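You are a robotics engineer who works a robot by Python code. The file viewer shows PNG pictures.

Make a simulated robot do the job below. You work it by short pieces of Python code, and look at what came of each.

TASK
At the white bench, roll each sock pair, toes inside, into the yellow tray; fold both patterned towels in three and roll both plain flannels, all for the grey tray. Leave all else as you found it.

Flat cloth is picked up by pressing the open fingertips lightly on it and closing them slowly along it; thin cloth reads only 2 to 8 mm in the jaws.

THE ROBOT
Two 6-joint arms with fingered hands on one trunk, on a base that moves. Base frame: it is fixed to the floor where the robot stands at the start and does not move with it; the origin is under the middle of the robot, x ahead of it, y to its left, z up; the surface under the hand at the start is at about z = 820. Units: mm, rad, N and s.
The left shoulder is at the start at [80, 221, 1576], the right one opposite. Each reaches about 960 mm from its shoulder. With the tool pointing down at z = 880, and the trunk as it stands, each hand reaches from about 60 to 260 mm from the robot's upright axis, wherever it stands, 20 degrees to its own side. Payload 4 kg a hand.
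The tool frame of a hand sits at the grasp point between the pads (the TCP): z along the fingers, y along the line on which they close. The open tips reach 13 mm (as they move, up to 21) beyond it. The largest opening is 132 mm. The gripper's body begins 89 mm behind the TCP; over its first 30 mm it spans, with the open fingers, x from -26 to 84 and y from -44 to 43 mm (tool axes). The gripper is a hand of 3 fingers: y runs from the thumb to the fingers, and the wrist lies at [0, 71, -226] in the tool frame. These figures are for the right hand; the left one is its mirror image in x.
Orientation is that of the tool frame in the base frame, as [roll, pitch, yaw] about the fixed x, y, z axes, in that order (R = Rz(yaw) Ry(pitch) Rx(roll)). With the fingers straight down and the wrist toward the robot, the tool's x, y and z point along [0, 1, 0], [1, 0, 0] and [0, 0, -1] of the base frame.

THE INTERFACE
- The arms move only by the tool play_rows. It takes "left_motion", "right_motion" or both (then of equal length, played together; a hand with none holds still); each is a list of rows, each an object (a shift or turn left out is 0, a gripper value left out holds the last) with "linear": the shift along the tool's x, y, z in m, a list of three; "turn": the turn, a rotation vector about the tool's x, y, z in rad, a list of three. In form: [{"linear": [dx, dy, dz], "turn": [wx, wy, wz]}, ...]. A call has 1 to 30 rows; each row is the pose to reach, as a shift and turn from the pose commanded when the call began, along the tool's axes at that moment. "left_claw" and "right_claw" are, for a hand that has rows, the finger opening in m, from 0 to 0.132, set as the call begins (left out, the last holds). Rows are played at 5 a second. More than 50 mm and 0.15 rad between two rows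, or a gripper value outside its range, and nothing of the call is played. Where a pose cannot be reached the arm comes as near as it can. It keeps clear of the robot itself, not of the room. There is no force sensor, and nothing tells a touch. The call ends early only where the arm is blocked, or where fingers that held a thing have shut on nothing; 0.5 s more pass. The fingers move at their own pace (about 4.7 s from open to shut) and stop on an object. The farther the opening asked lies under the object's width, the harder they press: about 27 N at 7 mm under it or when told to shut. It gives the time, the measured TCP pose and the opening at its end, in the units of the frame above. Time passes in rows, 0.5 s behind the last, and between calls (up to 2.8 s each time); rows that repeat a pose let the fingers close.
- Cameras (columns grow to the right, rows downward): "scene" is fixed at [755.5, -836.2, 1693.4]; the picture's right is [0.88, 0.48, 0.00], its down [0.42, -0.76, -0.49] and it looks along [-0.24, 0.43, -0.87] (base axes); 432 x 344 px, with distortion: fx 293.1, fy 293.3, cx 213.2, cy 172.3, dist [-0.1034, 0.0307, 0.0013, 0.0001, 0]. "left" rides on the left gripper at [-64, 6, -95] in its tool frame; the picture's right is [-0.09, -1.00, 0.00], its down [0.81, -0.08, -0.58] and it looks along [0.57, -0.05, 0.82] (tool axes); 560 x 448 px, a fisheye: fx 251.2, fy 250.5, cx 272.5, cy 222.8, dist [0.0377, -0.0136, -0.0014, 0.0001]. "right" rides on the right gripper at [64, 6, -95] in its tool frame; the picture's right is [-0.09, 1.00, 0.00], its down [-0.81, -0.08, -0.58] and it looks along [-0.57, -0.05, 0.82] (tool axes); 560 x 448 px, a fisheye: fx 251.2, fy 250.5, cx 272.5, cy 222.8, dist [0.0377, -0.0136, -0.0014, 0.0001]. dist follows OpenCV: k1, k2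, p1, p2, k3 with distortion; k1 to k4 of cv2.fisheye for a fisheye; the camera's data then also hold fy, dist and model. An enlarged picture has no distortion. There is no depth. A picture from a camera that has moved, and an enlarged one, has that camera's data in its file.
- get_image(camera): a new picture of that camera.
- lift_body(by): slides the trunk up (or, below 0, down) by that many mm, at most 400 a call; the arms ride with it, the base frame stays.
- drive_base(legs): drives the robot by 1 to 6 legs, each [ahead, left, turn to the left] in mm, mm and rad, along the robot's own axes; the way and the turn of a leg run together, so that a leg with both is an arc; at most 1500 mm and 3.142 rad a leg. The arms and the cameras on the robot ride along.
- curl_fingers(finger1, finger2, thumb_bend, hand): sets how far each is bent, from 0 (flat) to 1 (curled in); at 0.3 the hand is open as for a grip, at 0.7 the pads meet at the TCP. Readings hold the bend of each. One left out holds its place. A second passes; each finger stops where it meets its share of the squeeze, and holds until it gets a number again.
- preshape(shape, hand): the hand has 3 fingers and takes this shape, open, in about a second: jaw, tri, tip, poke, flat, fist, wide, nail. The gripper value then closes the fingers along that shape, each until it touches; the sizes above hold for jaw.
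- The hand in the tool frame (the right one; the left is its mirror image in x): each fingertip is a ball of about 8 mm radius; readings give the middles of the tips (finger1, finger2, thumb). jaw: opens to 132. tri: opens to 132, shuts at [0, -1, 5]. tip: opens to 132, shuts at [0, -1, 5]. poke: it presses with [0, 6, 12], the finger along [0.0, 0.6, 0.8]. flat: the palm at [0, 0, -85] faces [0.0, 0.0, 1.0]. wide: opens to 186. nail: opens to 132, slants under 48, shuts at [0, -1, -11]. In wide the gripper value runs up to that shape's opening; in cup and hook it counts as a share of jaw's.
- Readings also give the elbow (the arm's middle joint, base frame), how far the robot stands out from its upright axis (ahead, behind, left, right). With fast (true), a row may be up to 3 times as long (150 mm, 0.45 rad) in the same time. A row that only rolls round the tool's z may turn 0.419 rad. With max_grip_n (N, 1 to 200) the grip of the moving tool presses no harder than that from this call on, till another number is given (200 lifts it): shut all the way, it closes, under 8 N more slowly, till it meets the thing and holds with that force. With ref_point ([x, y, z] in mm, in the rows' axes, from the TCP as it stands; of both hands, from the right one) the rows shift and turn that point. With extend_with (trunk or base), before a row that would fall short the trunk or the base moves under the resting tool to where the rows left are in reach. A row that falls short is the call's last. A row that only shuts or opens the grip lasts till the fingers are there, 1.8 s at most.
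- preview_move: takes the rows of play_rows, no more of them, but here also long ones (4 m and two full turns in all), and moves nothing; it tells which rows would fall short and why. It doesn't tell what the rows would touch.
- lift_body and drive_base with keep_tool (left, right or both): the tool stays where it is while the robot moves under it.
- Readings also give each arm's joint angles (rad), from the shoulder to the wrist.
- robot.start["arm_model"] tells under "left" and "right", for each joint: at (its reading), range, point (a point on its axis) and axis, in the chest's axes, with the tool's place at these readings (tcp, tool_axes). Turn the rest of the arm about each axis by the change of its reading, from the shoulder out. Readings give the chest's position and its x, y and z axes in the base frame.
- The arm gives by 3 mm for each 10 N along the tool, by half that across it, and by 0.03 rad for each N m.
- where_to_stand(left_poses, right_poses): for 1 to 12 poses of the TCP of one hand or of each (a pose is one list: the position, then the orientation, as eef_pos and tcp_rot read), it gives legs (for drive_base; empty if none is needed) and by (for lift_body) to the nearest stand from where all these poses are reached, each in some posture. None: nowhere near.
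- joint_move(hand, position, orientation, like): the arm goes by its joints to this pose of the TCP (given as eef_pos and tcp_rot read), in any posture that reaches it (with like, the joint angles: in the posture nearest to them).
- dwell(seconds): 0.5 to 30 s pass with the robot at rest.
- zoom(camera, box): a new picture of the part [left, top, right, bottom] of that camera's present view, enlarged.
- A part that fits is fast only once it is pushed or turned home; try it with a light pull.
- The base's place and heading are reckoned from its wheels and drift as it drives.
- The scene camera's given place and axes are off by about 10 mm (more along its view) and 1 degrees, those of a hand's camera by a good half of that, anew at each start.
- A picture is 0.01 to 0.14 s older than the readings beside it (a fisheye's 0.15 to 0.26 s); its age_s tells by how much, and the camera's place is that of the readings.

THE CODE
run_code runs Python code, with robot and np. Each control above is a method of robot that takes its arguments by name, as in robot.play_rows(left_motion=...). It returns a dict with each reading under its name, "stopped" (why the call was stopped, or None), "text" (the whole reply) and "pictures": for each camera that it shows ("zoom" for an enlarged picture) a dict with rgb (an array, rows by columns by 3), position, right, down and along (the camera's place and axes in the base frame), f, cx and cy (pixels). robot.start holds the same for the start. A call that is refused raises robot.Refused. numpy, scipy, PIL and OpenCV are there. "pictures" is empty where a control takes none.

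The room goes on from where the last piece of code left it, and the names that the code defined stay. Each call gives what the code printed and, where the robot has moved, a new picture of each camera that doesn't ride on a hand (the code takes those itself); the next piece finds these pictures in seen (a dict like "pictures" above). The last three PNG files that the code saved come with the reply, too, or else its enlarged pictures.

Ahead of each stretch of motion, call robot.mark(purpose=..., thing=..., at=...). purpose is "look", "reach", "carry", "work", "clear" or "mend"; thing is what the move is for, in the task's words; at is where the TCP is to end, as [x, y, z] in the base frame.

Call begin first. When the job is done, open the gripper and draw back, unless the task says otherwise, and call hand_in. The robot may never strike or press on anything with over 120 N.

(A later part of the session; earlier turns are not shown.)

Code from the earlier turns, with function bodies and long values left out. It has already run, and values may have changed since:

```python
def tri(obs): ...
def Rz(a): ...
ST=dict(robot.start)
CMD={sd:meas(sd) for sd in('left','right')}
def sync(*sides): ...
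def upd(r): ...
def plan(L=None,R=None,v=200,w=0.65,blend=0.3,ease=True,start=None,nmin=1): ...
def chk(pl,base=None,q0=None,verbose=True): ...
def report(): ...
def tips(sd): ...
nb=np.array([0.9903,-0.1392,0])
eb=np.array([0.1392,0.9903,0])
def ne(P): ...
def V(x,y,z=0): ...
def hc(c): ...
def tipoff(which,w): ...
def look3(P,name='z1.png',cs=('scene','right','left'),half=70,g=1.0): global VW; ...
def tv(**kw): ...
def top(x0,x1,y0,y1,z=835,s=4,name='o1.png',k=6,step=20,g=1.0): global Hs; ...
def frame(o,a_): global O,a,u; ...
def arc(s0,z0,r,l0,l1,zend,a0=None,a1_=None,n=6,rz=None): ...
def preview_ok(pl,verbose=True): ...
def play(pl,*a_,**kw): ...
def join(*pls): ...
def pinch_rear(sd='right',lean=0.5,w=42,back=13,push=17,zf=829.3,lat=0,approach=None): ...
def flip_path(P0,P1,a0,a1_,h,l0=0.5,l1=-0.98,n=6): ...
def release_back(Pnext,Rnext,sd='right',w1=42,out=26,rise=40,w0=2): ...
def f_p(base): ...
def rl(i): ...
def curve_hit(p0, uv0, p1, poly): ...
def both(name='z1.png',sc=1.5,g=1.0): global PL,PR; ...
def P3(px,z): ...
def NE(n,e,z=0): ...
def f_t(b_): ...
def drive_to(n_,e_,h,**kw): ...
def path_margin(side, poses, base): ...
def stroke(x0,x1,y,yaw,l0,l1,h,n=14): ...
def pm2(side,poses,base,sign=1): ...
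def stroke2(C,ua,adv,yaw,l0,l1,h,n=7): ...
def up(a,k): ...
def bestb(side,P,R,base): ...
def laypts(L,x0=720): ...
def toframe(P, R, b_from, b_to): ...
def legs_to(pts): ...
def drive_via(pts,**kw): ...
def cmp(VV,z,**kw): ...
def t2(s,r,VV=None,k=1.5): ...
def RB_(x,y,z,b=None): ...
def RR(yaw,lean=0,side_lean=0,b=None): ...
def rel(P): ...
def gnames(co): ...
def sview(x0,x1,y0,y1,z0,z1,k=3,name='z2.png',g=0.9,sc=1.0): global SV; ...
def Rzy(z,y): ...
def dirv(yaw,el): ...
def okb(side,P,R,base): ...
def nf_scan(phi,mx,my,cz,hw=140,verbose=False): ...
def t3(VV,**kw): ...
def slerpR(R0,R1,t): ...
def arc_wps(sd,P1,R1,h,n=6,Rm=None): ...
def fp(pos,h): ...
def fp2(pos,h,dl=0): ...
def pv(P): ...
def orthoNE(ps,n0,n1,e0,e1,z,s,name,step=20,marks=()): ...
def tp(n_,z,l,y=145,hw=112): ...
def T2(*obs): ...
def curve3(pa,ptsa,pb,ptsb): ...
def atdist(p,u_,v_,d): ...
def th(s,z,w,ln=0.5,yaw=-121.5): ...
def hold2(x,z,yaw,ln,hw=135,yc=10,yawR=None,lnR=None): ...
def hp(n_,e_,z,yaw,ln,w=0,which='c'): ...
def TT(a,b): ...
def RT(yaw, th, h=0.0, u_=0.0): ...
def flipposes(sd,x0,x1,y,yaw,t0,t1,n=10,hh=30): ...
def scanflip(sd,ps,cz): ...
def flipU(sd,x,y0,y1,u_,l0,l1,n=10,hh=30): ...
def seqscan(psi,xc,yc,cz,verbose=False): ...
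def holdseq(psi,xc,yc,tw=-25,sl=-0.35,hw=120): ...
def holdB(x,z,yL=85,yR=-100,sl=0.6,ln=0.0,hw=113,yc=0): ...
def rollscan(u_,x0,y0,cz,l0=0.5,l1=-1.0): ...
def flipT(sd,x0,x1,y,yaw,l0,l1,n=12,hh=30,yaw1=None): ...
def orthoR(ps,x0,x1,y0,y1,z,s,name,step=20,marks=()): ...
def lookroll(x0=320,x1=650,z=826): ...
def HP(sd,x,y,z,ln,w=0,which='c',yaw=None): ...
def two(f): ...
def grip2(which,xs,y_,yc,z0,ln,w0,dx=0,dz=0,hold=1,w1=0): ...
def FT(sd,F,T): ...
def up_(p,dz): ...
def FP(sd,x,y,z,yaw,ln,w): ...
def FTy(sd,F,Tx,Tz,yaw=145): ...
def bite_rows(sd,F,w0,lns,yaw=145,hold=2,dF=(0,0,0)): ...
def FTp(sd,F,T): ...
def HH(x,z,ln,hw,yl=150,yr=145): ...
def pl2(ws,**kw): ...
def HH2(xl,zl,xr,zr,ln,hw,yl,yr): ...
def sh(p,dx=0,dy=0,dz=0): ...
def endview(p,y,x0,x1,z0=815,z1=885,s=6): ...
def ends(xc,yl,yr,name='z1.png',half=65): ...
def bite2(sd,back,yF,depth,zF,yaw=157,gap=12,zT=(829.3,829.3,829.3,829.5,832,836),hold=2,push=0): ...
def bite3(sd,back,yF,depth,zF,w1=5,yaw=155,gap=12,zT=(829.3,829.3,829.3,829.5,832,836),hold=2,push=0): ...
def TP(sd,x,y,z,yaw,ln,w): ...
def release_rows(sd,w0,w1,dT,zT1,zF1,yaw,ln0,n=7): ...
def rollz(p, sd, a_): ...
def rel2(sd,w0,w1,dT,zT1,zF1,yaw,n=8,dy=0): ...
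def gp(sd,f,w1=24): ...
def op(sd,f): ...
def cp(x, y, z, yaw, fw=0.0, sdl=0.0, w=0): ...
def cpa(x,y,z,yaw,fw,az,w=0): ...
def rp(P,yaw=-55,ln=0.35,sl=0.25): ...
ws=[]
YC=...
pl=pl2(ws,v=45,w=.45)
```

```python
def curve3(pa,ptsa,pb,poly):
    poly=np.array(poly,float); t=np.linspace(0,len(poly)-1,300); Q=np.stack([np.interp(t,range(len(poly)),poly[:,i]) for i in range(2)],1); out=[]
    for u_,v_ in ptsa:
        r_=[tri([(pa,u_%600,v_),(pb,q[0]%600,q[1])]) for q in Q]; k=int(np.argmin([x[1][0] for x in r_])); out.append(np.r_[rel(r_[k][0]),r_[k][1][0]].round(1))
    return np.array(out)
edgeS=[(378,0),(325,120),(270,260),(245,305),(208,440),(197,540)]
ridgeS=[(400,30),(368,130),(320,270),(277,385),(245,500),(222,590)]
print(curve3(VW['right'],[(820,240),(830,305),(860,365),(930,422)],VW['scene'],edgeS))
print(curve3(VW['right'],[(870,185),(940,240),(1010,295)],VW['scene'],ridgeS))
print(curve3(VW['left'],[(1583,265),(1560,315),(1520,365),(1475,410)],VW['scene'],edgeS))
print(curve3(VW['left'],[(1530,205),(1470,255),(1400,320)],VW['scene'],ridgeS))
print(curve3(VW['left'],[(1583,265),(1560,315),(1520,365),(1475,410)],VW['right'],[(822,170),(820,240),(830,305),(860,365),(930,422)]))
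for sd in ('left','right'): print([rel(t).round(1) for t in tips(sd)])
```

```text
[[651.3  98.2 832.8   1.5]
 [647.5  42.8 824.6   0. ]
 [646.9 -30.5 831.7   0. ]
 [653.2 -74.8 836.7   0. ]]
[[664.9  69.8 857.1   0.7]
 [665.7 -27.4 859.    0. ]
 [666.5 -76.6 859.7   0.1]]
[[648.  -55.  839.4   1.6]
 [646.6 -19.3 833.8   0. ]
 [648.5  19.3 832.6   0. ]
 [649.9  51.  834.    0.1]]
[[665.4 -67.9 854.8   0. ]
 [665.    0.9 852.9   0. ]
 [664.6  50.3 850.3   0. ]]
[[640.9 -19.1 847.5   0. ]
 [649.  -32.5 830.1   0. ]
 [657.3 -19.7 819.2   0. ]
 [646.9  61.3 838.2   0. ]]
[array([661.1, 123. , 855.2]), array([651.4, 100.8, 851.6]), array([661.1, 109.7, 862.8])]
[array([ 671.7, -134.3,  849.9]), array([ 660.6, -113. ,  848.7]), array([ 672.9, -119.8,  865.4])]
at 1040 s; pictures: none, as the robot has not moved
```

```python
robot.mark(purpose='mend',thing='blue flannel',at=[float(v) for v in RB_(660,-5,839)])
def path(pts,hw=117.5):
    global YC
    ws=[]
    for (x,dk,z,ln,yw_,yc) in pts:
        YC=yc; ws.append(HH2(x-dk,z,x+dk,z,ln,hw,yw_,yw_))
    return ws
ws=path([(690,3,850,.85,156,-2),(711,1,844,.62,157,0),(712,1,838.5,.55,158,0)])
pl=pl2(ws,v=60,w=.45); chk(pl); play(pl)
look3(RB_(695,-5,840),'z1.png',half=75,g=0.75)
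ws=path([(706,1.5,842.5,.72,158,-.5),(698,2,845.5,.82,157,-1.3),(688,3,846.5,.86,156,-2.3),(677,4,844.5,.8,156,-3.5)])
pl=pl2(ws,v=30,w=.35); chk(pl); play(pl)
look3(RB_(680,-5,840),'z2.png',half=75,g=0.75)
```

```text
left rows 9 min margin 0.29 at 0 [-0.02  0.22  0.71  2.57 -0.87  0.45] end [-0.08  0.36  0.8   1.82 -0.3   1.21] max dq 0.19 elbow zmin 1150
right rows 9 min margin 0.32 at 0 [ 0.01  0.26  0.65  2.54 -0.91  0.47] end [-0.07  0.37  0.78  1.82 -0.31  1.2 ] max dq 0.18 elbow zmin 1155
  left [757.  -87.  842.3] err [-0.7 -2.1 -0.5] 0.007 w 0.0 q [-0.08  0.35  0.82  1.8  -0.3   1.23] |  right [ 725.4 -319.5  842.2] err [ 0.4  0.1 -0.6] 0.002 w 1.0 q [-0.08  0.37  0.79  1.82 -0.3   1.21] | t 1042.1
left rows 11 min margin 0.38 at 6 [-0.05  0.27  0.75  2.48 -0.63  0.55] end [-0.05  0.21  0.88  2.38 -0.54  0.66] max dq 0.19 elbow zmin 1148
right rows 11 min margin 0.40 at 6 [-0.03  0.29  0.72  2.46 -0.65  0.56] end [-0.03  0.23  0.84  2.35 -0.57  0.68] max dq 0.18 elbow zmin 1151
  left [718.4 -83.4 847.7] err [-0.4 -1.2 -0.3] 0.004 w 0.0 q [-0.04  0.2   0.9   2.35 -0.54  0.68] |  right [ 692.6 -318.6  847.8] err [ 0.7  0.1 -0.2] 0.003 w 1.0 q [-0.04  0.23  0.84  2.36 -0.56  0.67] | t 1044.8
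at 1045 s; pictures: scene, z1.png, z2.png
```

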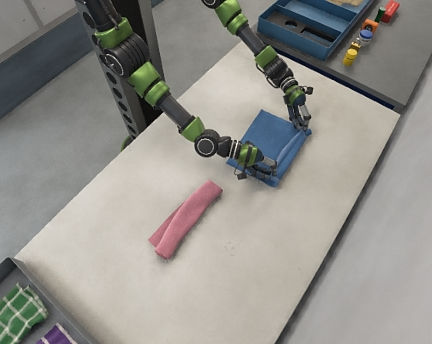

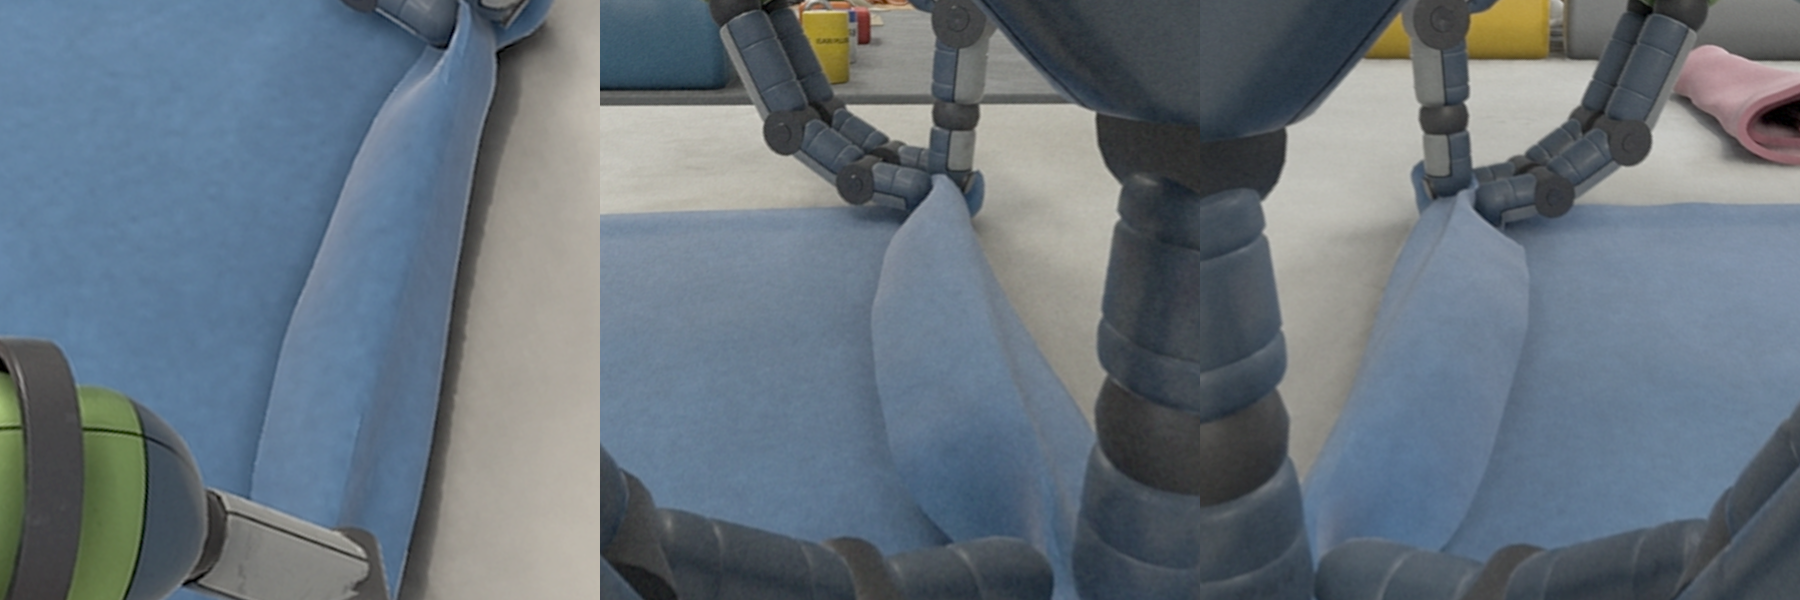

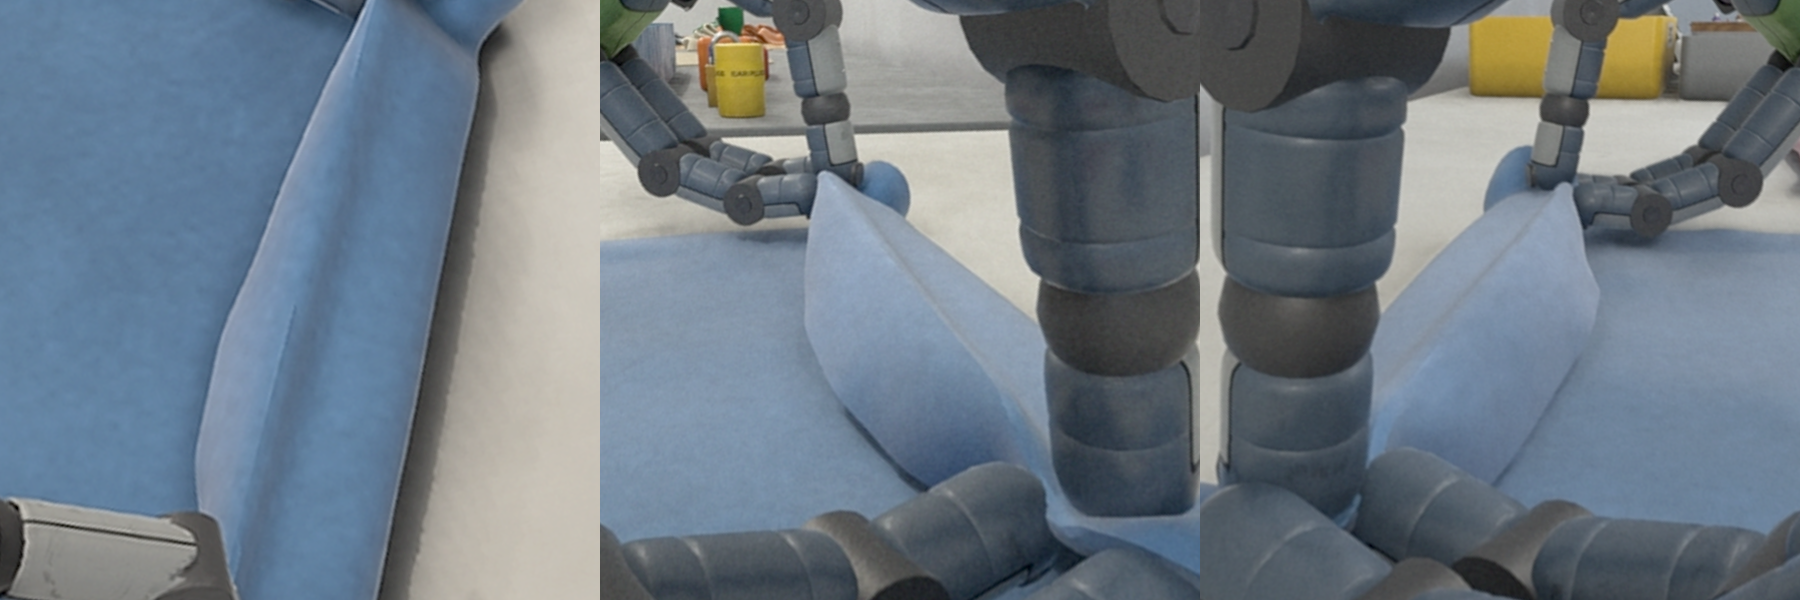

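```python
robot.mark(purpose='mend',thing='blue flannel',at=[float(v) for v in RB_(707,0,838)])
ws=path([(695,4,843,.6,157,-1),(708,4,838.5,.25,158,0)],hw=116)
pl=pl2(ws,v=50,w=.5); chk(pl); play(pl)
r=upd(robot.lift_body(by=-75,keep_tool='both')); print(r['stopped'],ST['chest position']); report(); sync()
lookroll(470,770,828); both('z3.png',1.4)
```

```text
left rows 9 min margin 0.51 at 0 [-0.05  0.21  0.88  2.35 -0.52  0.69] end [-0.12  0.46  0.79  0.61 -0.39  2.41] max dq 0.40 elbow zmin 1148
right rows 9 min margin 0.52 at 8 [-0.11  0.49  0.74  0.66 -0.37  2.35] end [-0.11  0.49  0.74  0.66 -0.37  2.35] max dq 0.37 elbow zmin 1152
  left [751.3 -86.7 842.6] err [-0.4 -0.7 -0.7] 0.003 w 0.0 q [-0.11  0.44  0.83  0.6  -0.39  2.42] |  right [ 726.1 -318.   843. ] err [ 0.6 -0.4 -0.3] 0.004 w 0.7 q [-0.11  0.49  0.75  0.64 -0.38  2.38] | t 1047.2
None [40.9, -99.1, 1433.4]
  left [751.1 -86.6 843. ] err [-0.6 -0.6 -0.3] 0.003 w 0.0 q [-0.11  0.36  1.17  0.38 -0.63  2.67] |  right [ 725.9 -317.7  843.9] err [ 0.4 -0.1  0.6] 0.005 w 0.7 q [-0.12  0.4   1.12  0.39 -0.62  2.66] | t 1048.8
(508, 551, 3)
at 1049 s; pictures: scene, z1.png, z2.png, z3.png
```

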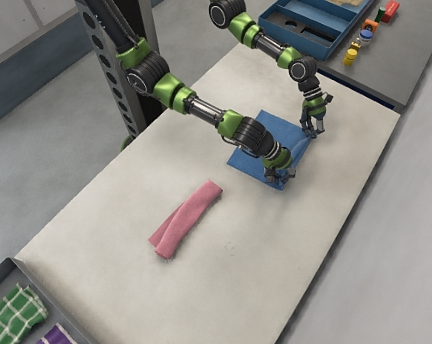

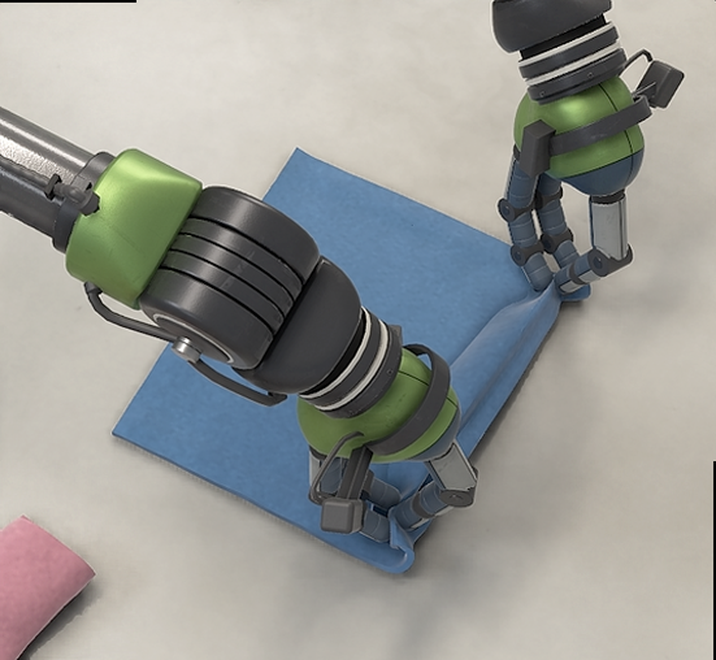

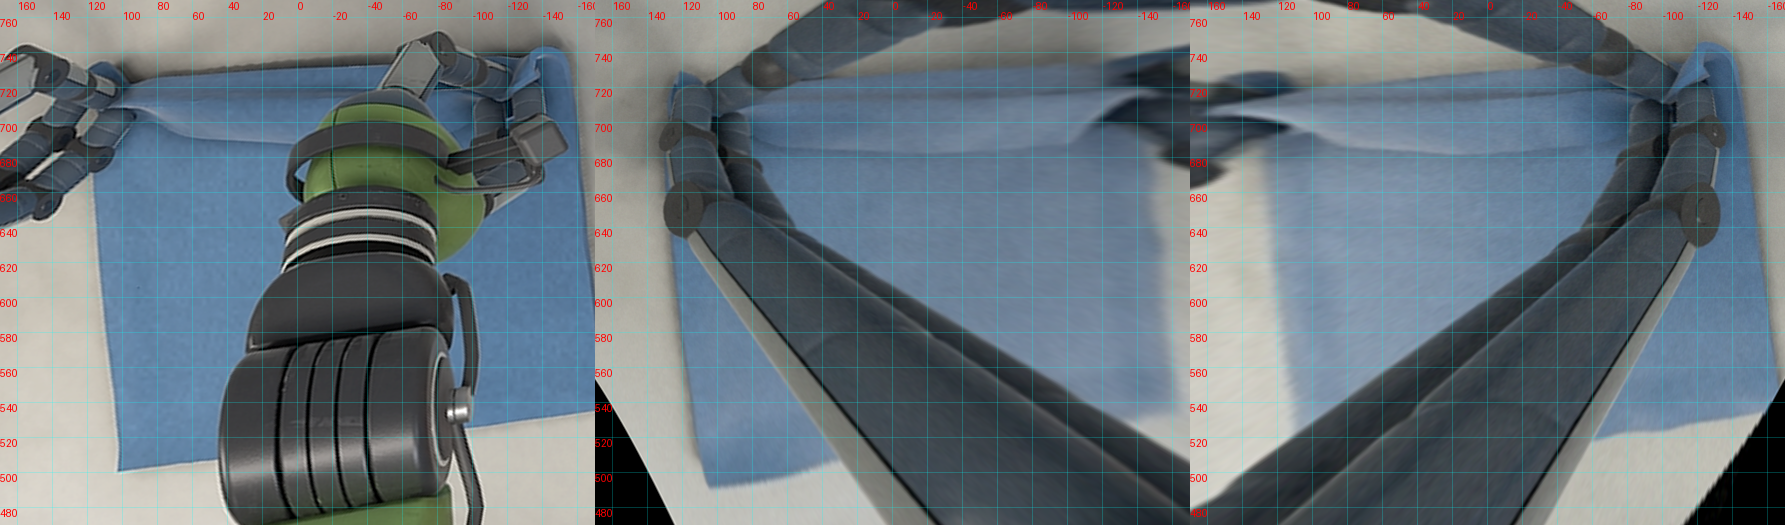

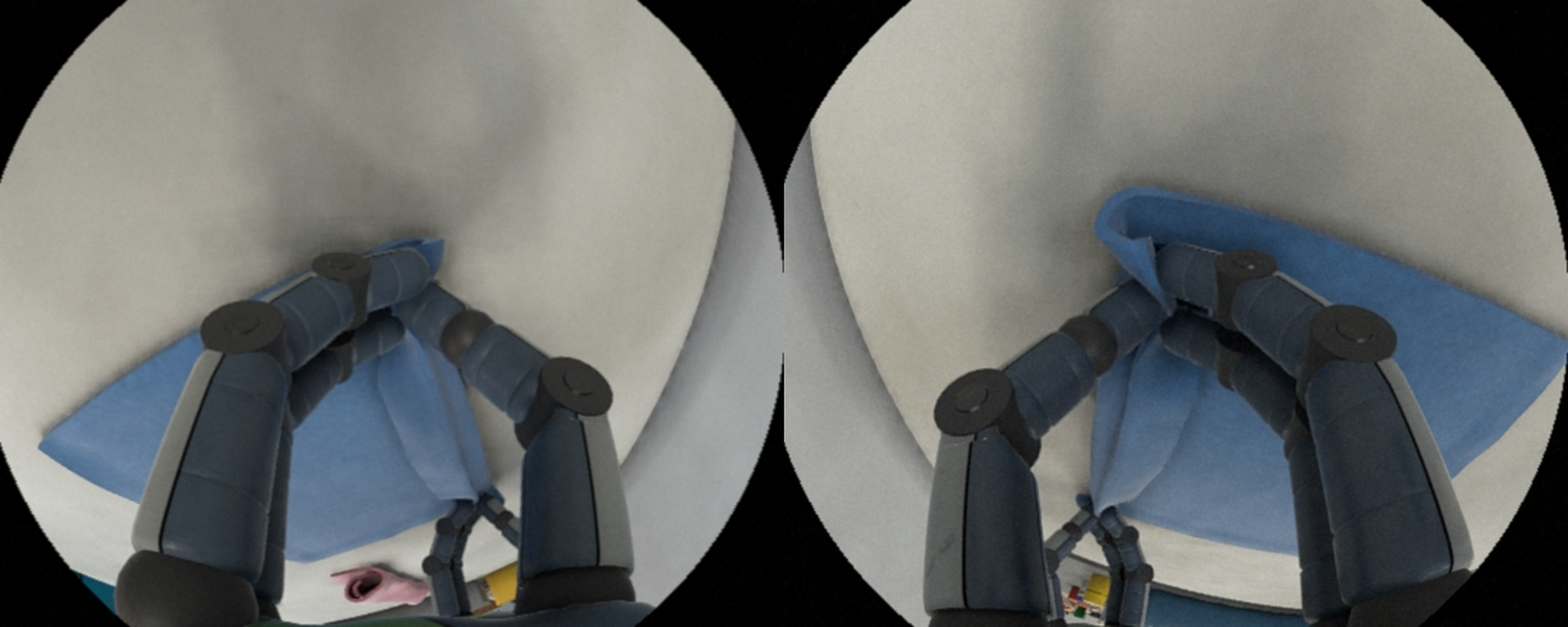

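```python
YC=0
Fp={sd:rel(CMD[sd][0]+CMD[sd][1]@tipoff('f',0)) for sd in CMD}; print(Fp)
n=7; rows={}
for sd in ('left','right'):
    F=Fp[sd]; rows[sd]=[CMD[sd]]+[FP(sd,F[0],abs(F[1]),F[2]+0.5,158,0.25-0.1*i/n,36*i/n) for i in range(1,n+1)]
chk(rows); play(rows,lc=36,rc=36)
lookroll(470,790,828); both('z3.png',1.4)
```

```text
{'left': array([696.29131057, 118.27966047, 836.16585355]), 'right': array([ 705.20654323, -118.89229893,  837.05287757])}
left rows 8 min margin 0.26 at 7 [-0.14  0.49  1.    0.3  -0.68  2.74] end [-0.14  0.49  1.    0.3  -0.68  2.74] max dq 0.03 elbow zmin 1098
right rows 8 min margin 0.28 at 7 [-0.13  0.53  0.95  0.31 -0.67  2.72] end [-0.13  0.53  0.95  0.31 -0.67  2.72] max dq 0.03 elbow zmin 1103
  left [766.9 -95.6 845.3] err [-0.1  0.3 -0.2] 0.009 w 35.5 q [-0.13  0.49  1.02  0.29 -0.7   2.75] |  right [ 743.6 -314.5  845.8] err [-0.2 -1.2 -0.6] 0.006 w 35.0 q [-0.13  0.52  0.96  0.3  -0.68  2.73] | t 1051.7
(525, 572, 3)
at 1052 s; pictures: scene, z1.png, z2.png, z3.png
```

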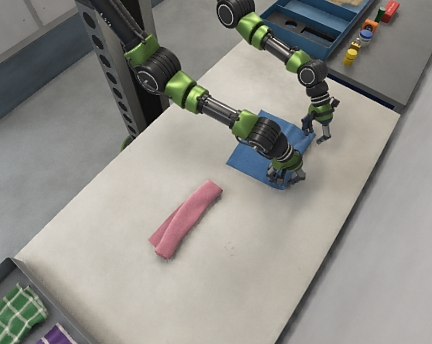

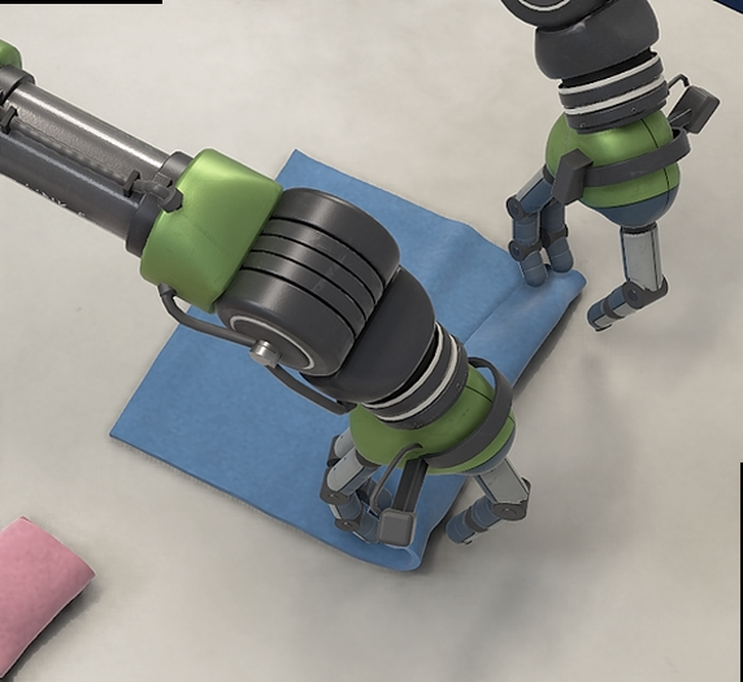

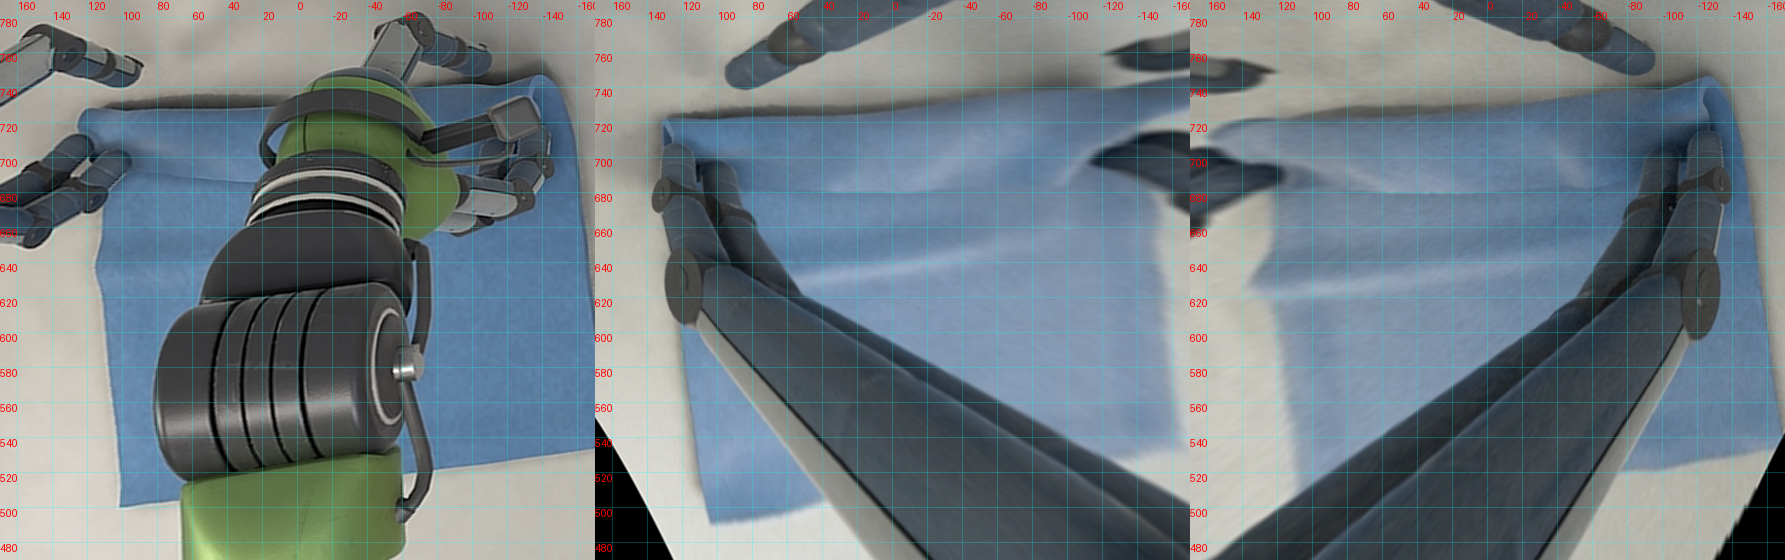

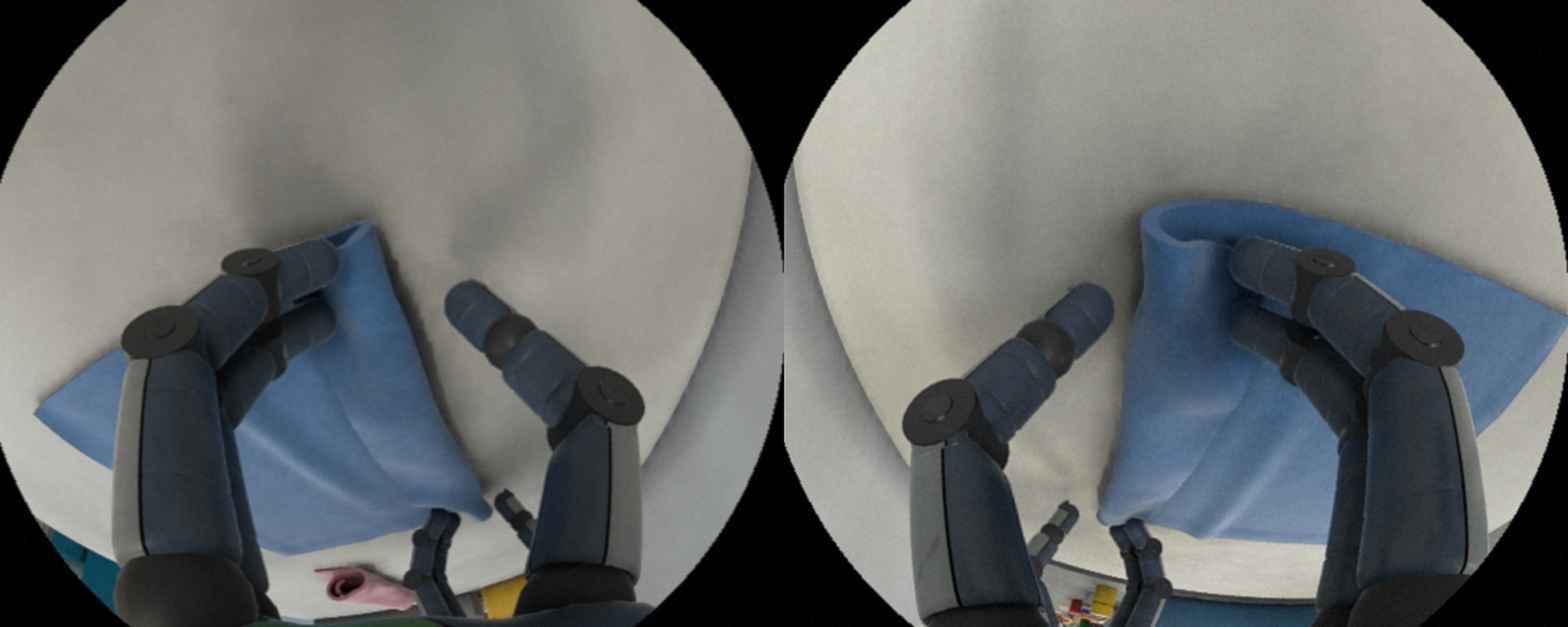

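```python
pl=plan(R=[FP('right',712,120,835.6,158,.12,36),FP('right',731,124,835.6,158,.1,36)],v=30); chk(pl); print(preview_ok(pl))
Bt=bite3('right',757,119,30,835,w1=2,yaw=160)
p2=plan(R=[Bt[0]],start={'right':pl['right'][-1]}); p2={'right':pl['right']+p2['right']+Bt[2]}; chk(p2); print(preview_ok(p2))
```

```text
right rows 8 min margin 0.28 at 0 [-0.13  0.53  0.94  0.31 -0.67  2.72] end [-0.12  0.68  0.68  0.33 -0.61  2.68] max dq 0.05 elbow zmin 1130
True
right rows 19 min margin -9.00 at 10 [-0.13  0.82  0.44  0.26 -0.61  2.74] end [-0.13  0.63  0.78  0.24 -0.69  2.79] max dq 0.34 elbow zmin 1130
right hand would fall short: row 12, 13, 14, 15, 16 (row 12: the arm is stretched; short by 4.0 mm and 0.07 rad; another posture of the arm reaches the last pose; with extend_with the robot looks for a place from which the rows are in reach)
right fingertips at the last pose, as now bent (base frame): [[727.0, -338.0, 833.0], [723.0, -315.0, 834.0], [776.0, -316.0, 837.0]]
False
at 1052 s; pictures: scene
```

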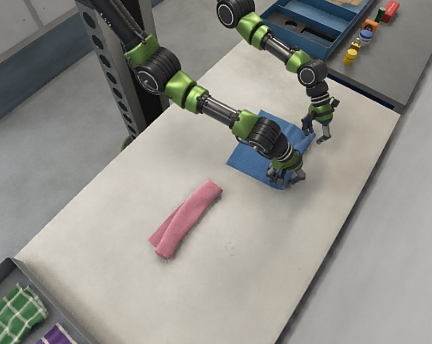

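```python
robot.mark(purpose='reach',thing='blue flannel',at=[float(v) for v in RB_(730,0,836)])
bx,by,h_=ST['robot x, y, heading']; Cc=RB_(730,-8,0); h2=h_+0.125
nb_=Cc-Rz(h2)@V(670,0,0); q_=ne(nb_); print(q_)
drive_via([(float(nb_[:2]@nb[:2]),float(nb_[:2]@eb[:2]),h2)],keep_tool='both'); report()
for sd in ('left','right'): print([rel(t).round(1) for t in tips(sd)])
lookroll(430,740,828); both('z3.png',1.4)
```

```text
[ 117. -184.]
drive None [78.6, -184.2, -0.041] [ 103. -171.] 1054.4
  left [766.8 -95.5 845. ] err [0. 0. 0.] 0.000 w 35.5 q [-0.11  0.37  1.2   0.39 -0.8   2.61] |  right [ 743.7 -314.2  846.2] err [0. 0. 0.] 0.000 w 35.5 q [-0.18  0.32  1.28  0.1  -0.76  3.  ] | t 1054.4
[array([668. , 138.7, 837.3]), array([656.7, 117.9, 836.1]), array([708.3, 104.2, 844.9])]
[array([ 648.7, -120.9,  836.1]), array([641.9, -98.3, 838. ]), array([695.9, -94.8, 845.7])]
(478, 516, 3)
at 1054 s; pictures: scene, z1.png, z2.png, z3.png
```

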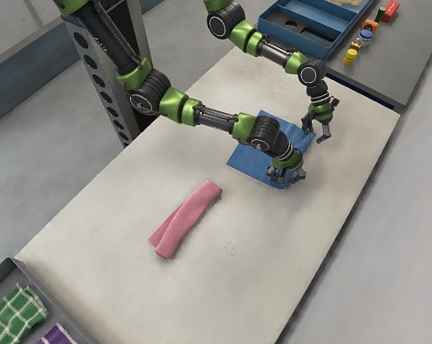

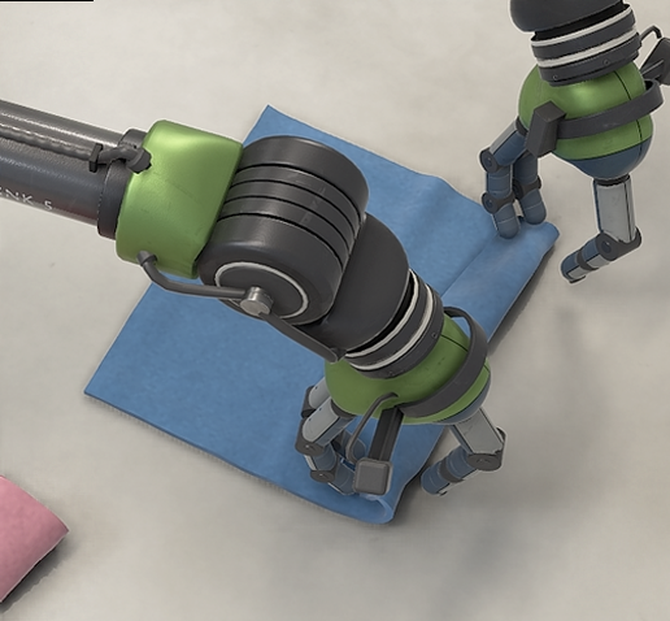

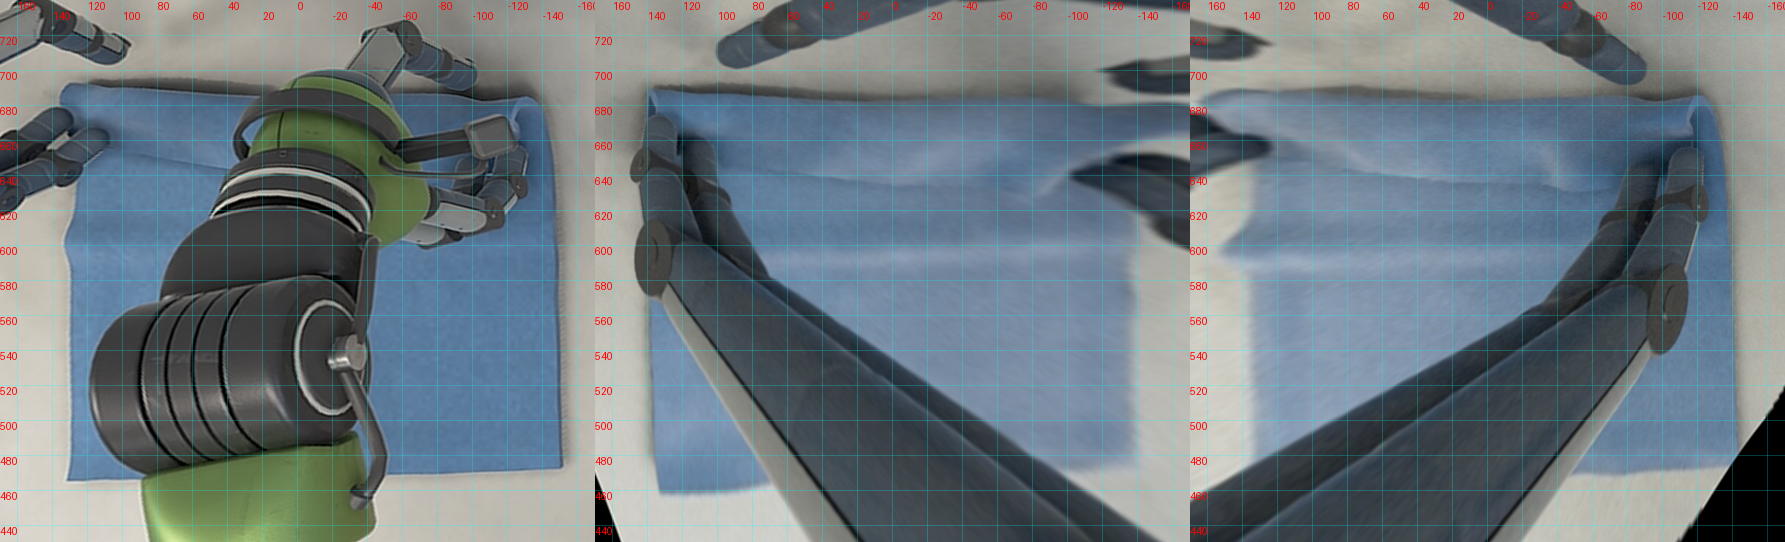

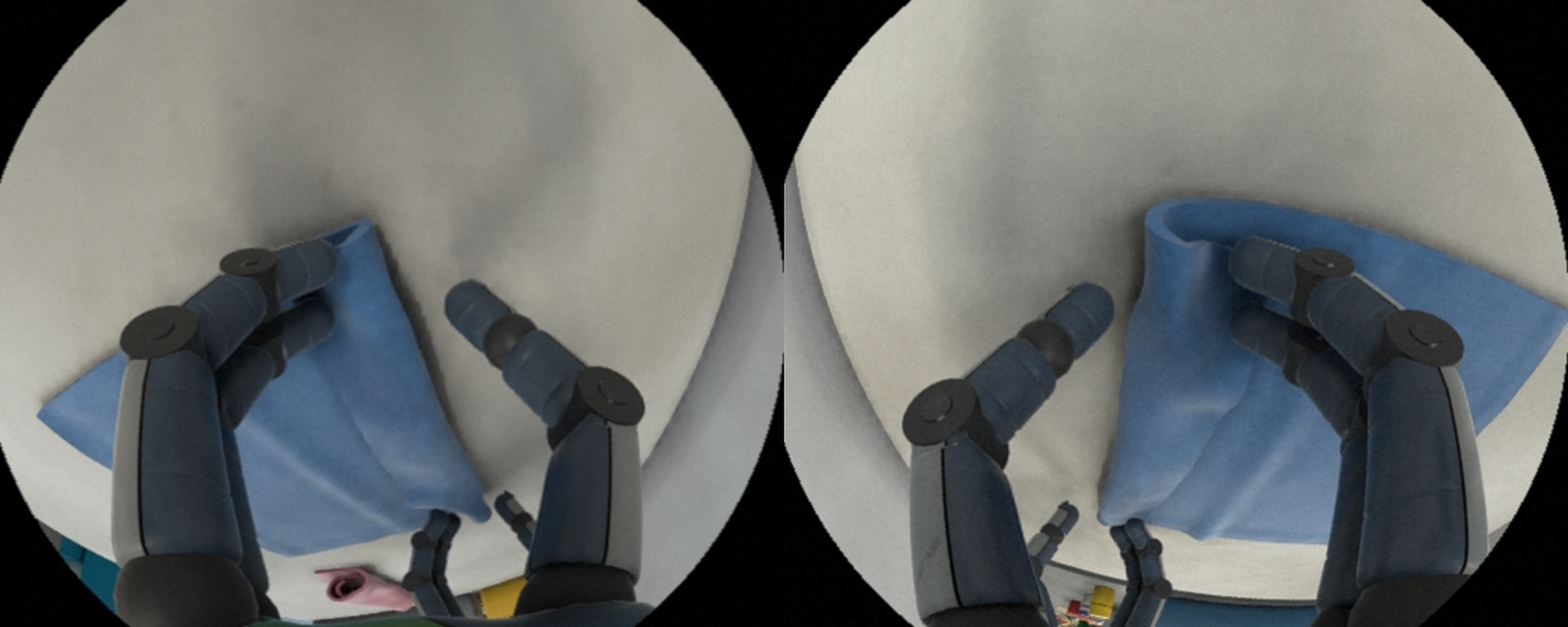

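```python
robot.mark(purpose='work',thing='blue flannel',at=[float(v) for v in RB_(692,-112,842)])
YC=0
pl=plan(R=[FP('right',647,111,835.2,160,.13,36),FP('right',669,122,835.2,158,.12,36)],v=25); chk(pl); play(pl,mmin=-0.01)
lookroll(430,740,828); both('z3.png',1.4)
```

```text
right rows 8 min margin 0.05 at 0 [-0.17  0.33  1.26  0.14 -0.76  2.95] end [-0.13  0.41  1.13  0.27 -0.76  2.77] max dq 0.07 elbow zmin 1091
  left [767.1 -95.8 845.1] err [ 0.3 -0.3  0.1] 0.000 w 35.5 q [-0.11  0.37  1.2   0.38 -0.8   2.61] |  right [ 765.7 -325.3  844. ] err [-0.1 -0.3  0.7] 0.003 w 35.3 q [-0.14  0.41  1.15  0.26 -0.77  2.78] | t 1056.5
(478, 516, 3)
at 1057 s; pictures: scene, z1.png, z2.png, z3.png
```

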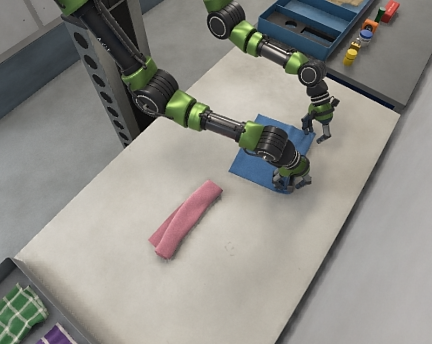

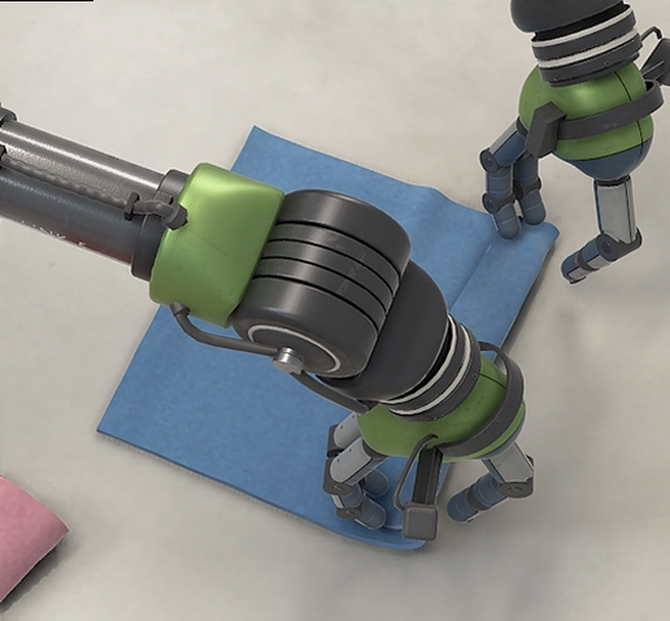

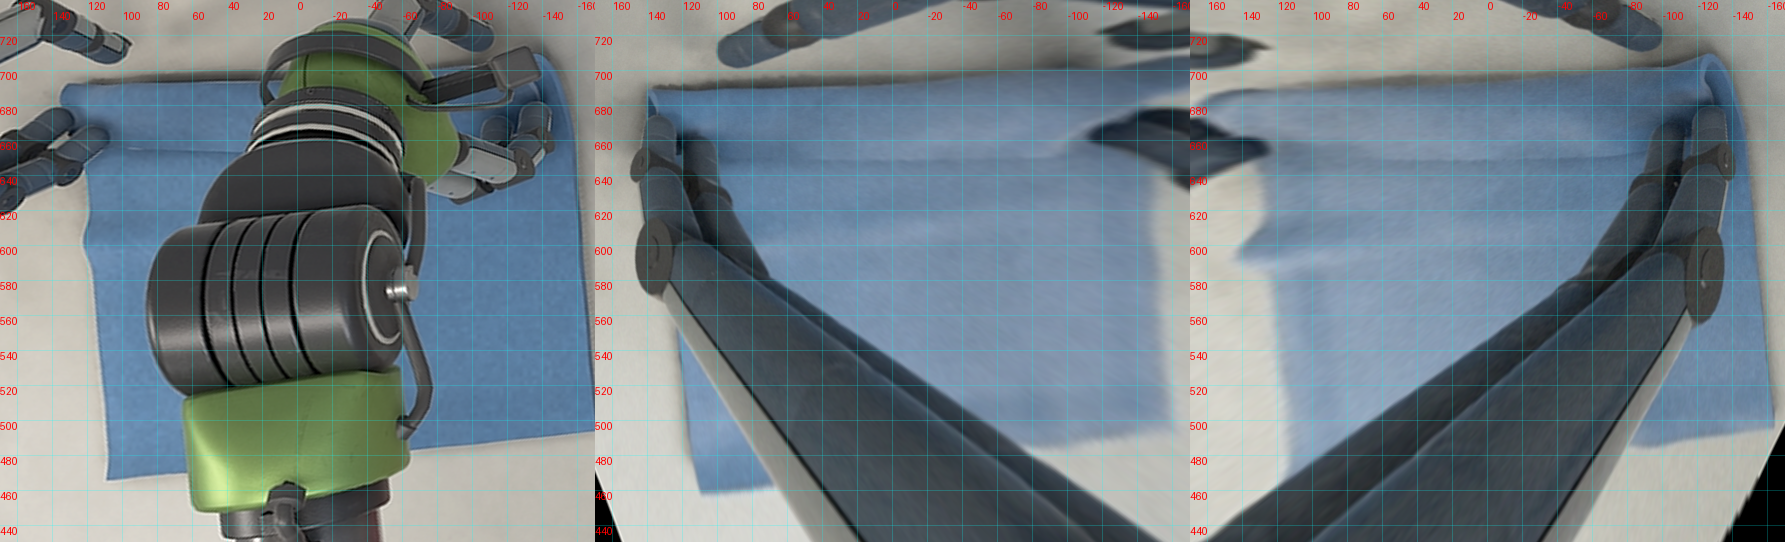

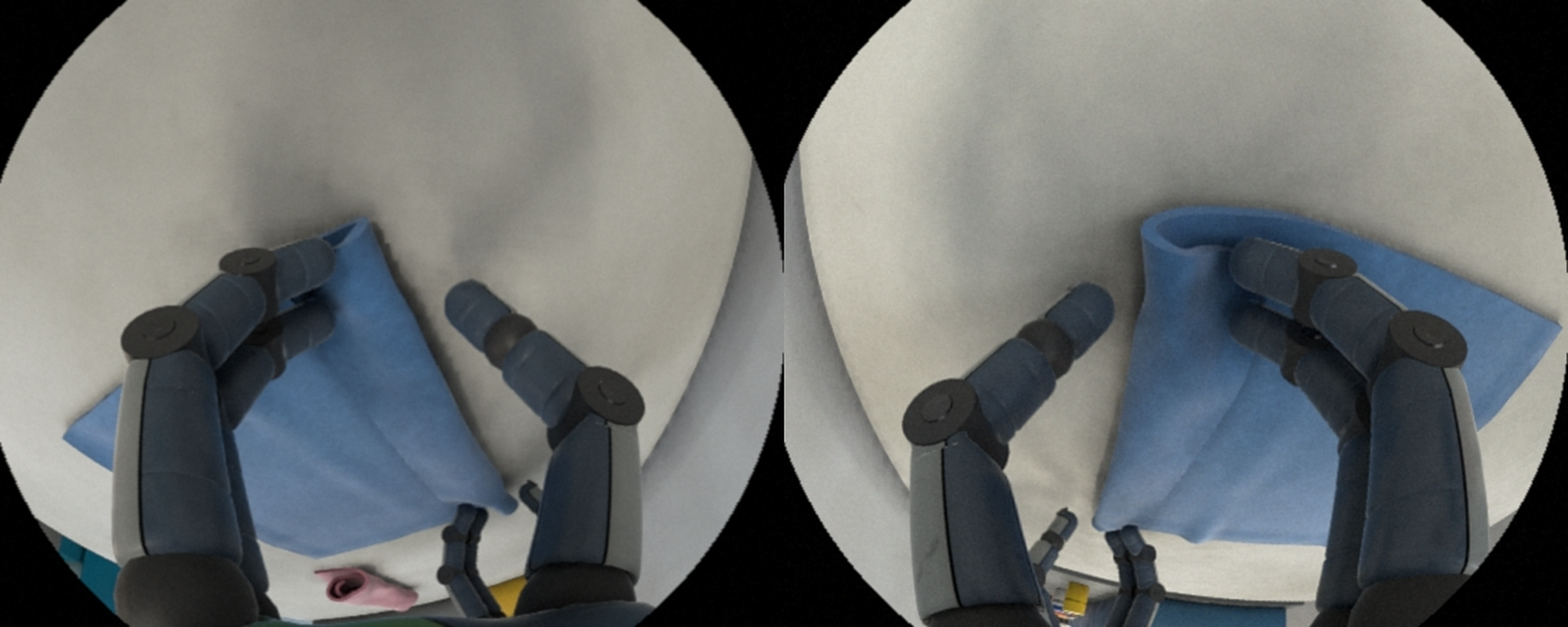

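```python
BL=bite3('left',689,119,29,835,w1=0,yaw=157,zT=(829.3,829.3,829.3,829.3,830.5,833.5))
BR=bite3('right',701,116,32,835,w1=0,yaw=158,zT=(829.3,829.3,829.3,829.3,830.5,833.5))
print(BL[1],BR[1])
pl=plan(L=[FP('left',661,126,839.5,152,.08,34),FP('left',660,119,839,156,-.03,32),BL[0]],R=[FP('right',669,120,839,158,.06,34),FP('right',669,116,838.5,158,-.03,33),BR[0]],v=35,w=.4); chk(pl)
n=max(len(BL[2]),len(BR[2]))
rows={'left':BL[2]+[BL[2][-1]]*(n-len(BL[2])),'right':BR[2]+[BR[2][-1]]*(n-len(BR[2]))}; chk(rows)
play(pl,lc=BL[1],rc=BR[1]); both('z1.png',1.3)
```

```text
28.404016299114886 31.29662333356611
left rows 7 min margin 0.15 at 6 [-0.17  0.56  0.92  0.15 -0.93  2.85] end [-0.17  0.56  0.92  0.15 -0.93  2.85] max dq 0.08 elbow zmin 1101
right rows 7 min margin 0.14 at 6 [-0.16  0.6   0.86  0.15 -0.9   2.86] end [-0.16  0.6   0.86  0.15 -0.9   2.86] max dq 0.07 elbow zmin 1107
left rows 8 min margin 0.13 at 3 [-0.17  0.6   0.87  0.13 -0.99  2.87] end [-0.16  0.48  1.06  0.17 -0.95  2.85] max dq 0.14 elbow zmin 1119
right rows 8 min margin 0.12 at 3 [-0.17  0.63  0.81  0.13 -0.96  2.88] end [-0.16  0.51  1.01  0.16 -0.93  2.86] max dq 0.15 elbow zmin 1125
  left [ 763.8 -102.3  838.4] err [ 0.4 -0.2  1.3] 0.002 w 28.3 q [-0.16  0.55  0.96  0.16 -0.95  2.85] |  right [ 765.2 -319.5  837.8] err [ 0.2 -0.1  0.7] 0.004 w 31.7 q [-0.17  0.59  0.88  0.15 -0.91  2.87] | t 1058.5
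at 1059 s; pictures: scene, z1.png
```

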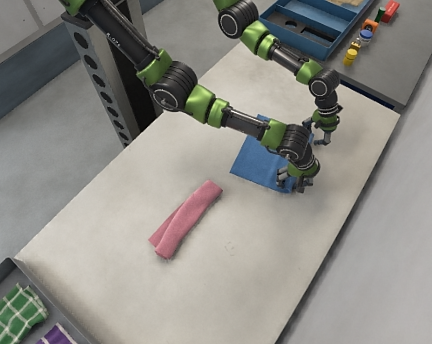

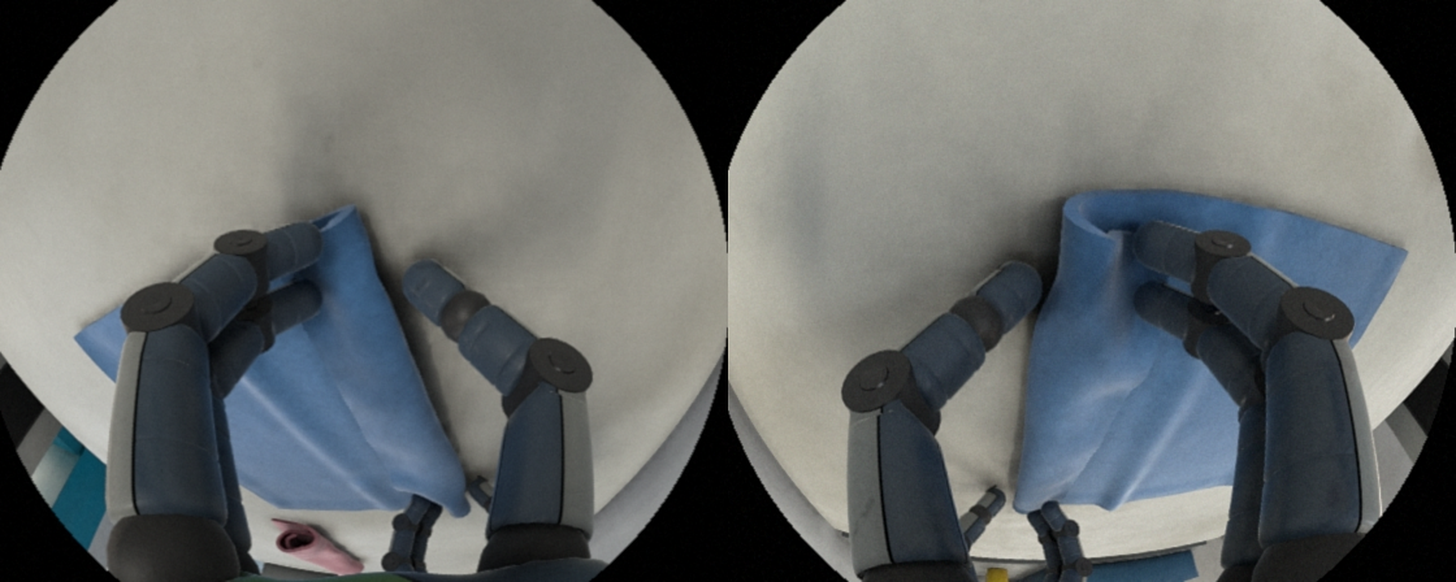

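```python
play(rows,lc=0,rc=0)
for sd in CMD: P,R_=CMD[sd]; print(rel(P+R_@V(0,0,5)).round(1))
lookroll(430,740,828); both('z3.png',1.4)
```

```text
left [750.8 -96.4 840.5] err [ 0.3 -0.4  1.2] 0.003 w 0.0 q [-0.16  0.47  1.09  0.16 -0.96  2.85] |  right [ 750.2 -324.3  840. ] err [-0.   0.4  0.7] 0.005 w 0.0 q [-0.17  0.51  1.02  0.15 -0.94  2.87] | t 1060.7
[667.3 115.9 834.3]
[ 676.4 -113.   834.3]
(478, 516, 3)
at 1061 s; pictures: scene, z1.png, z2.png, z3.png
```

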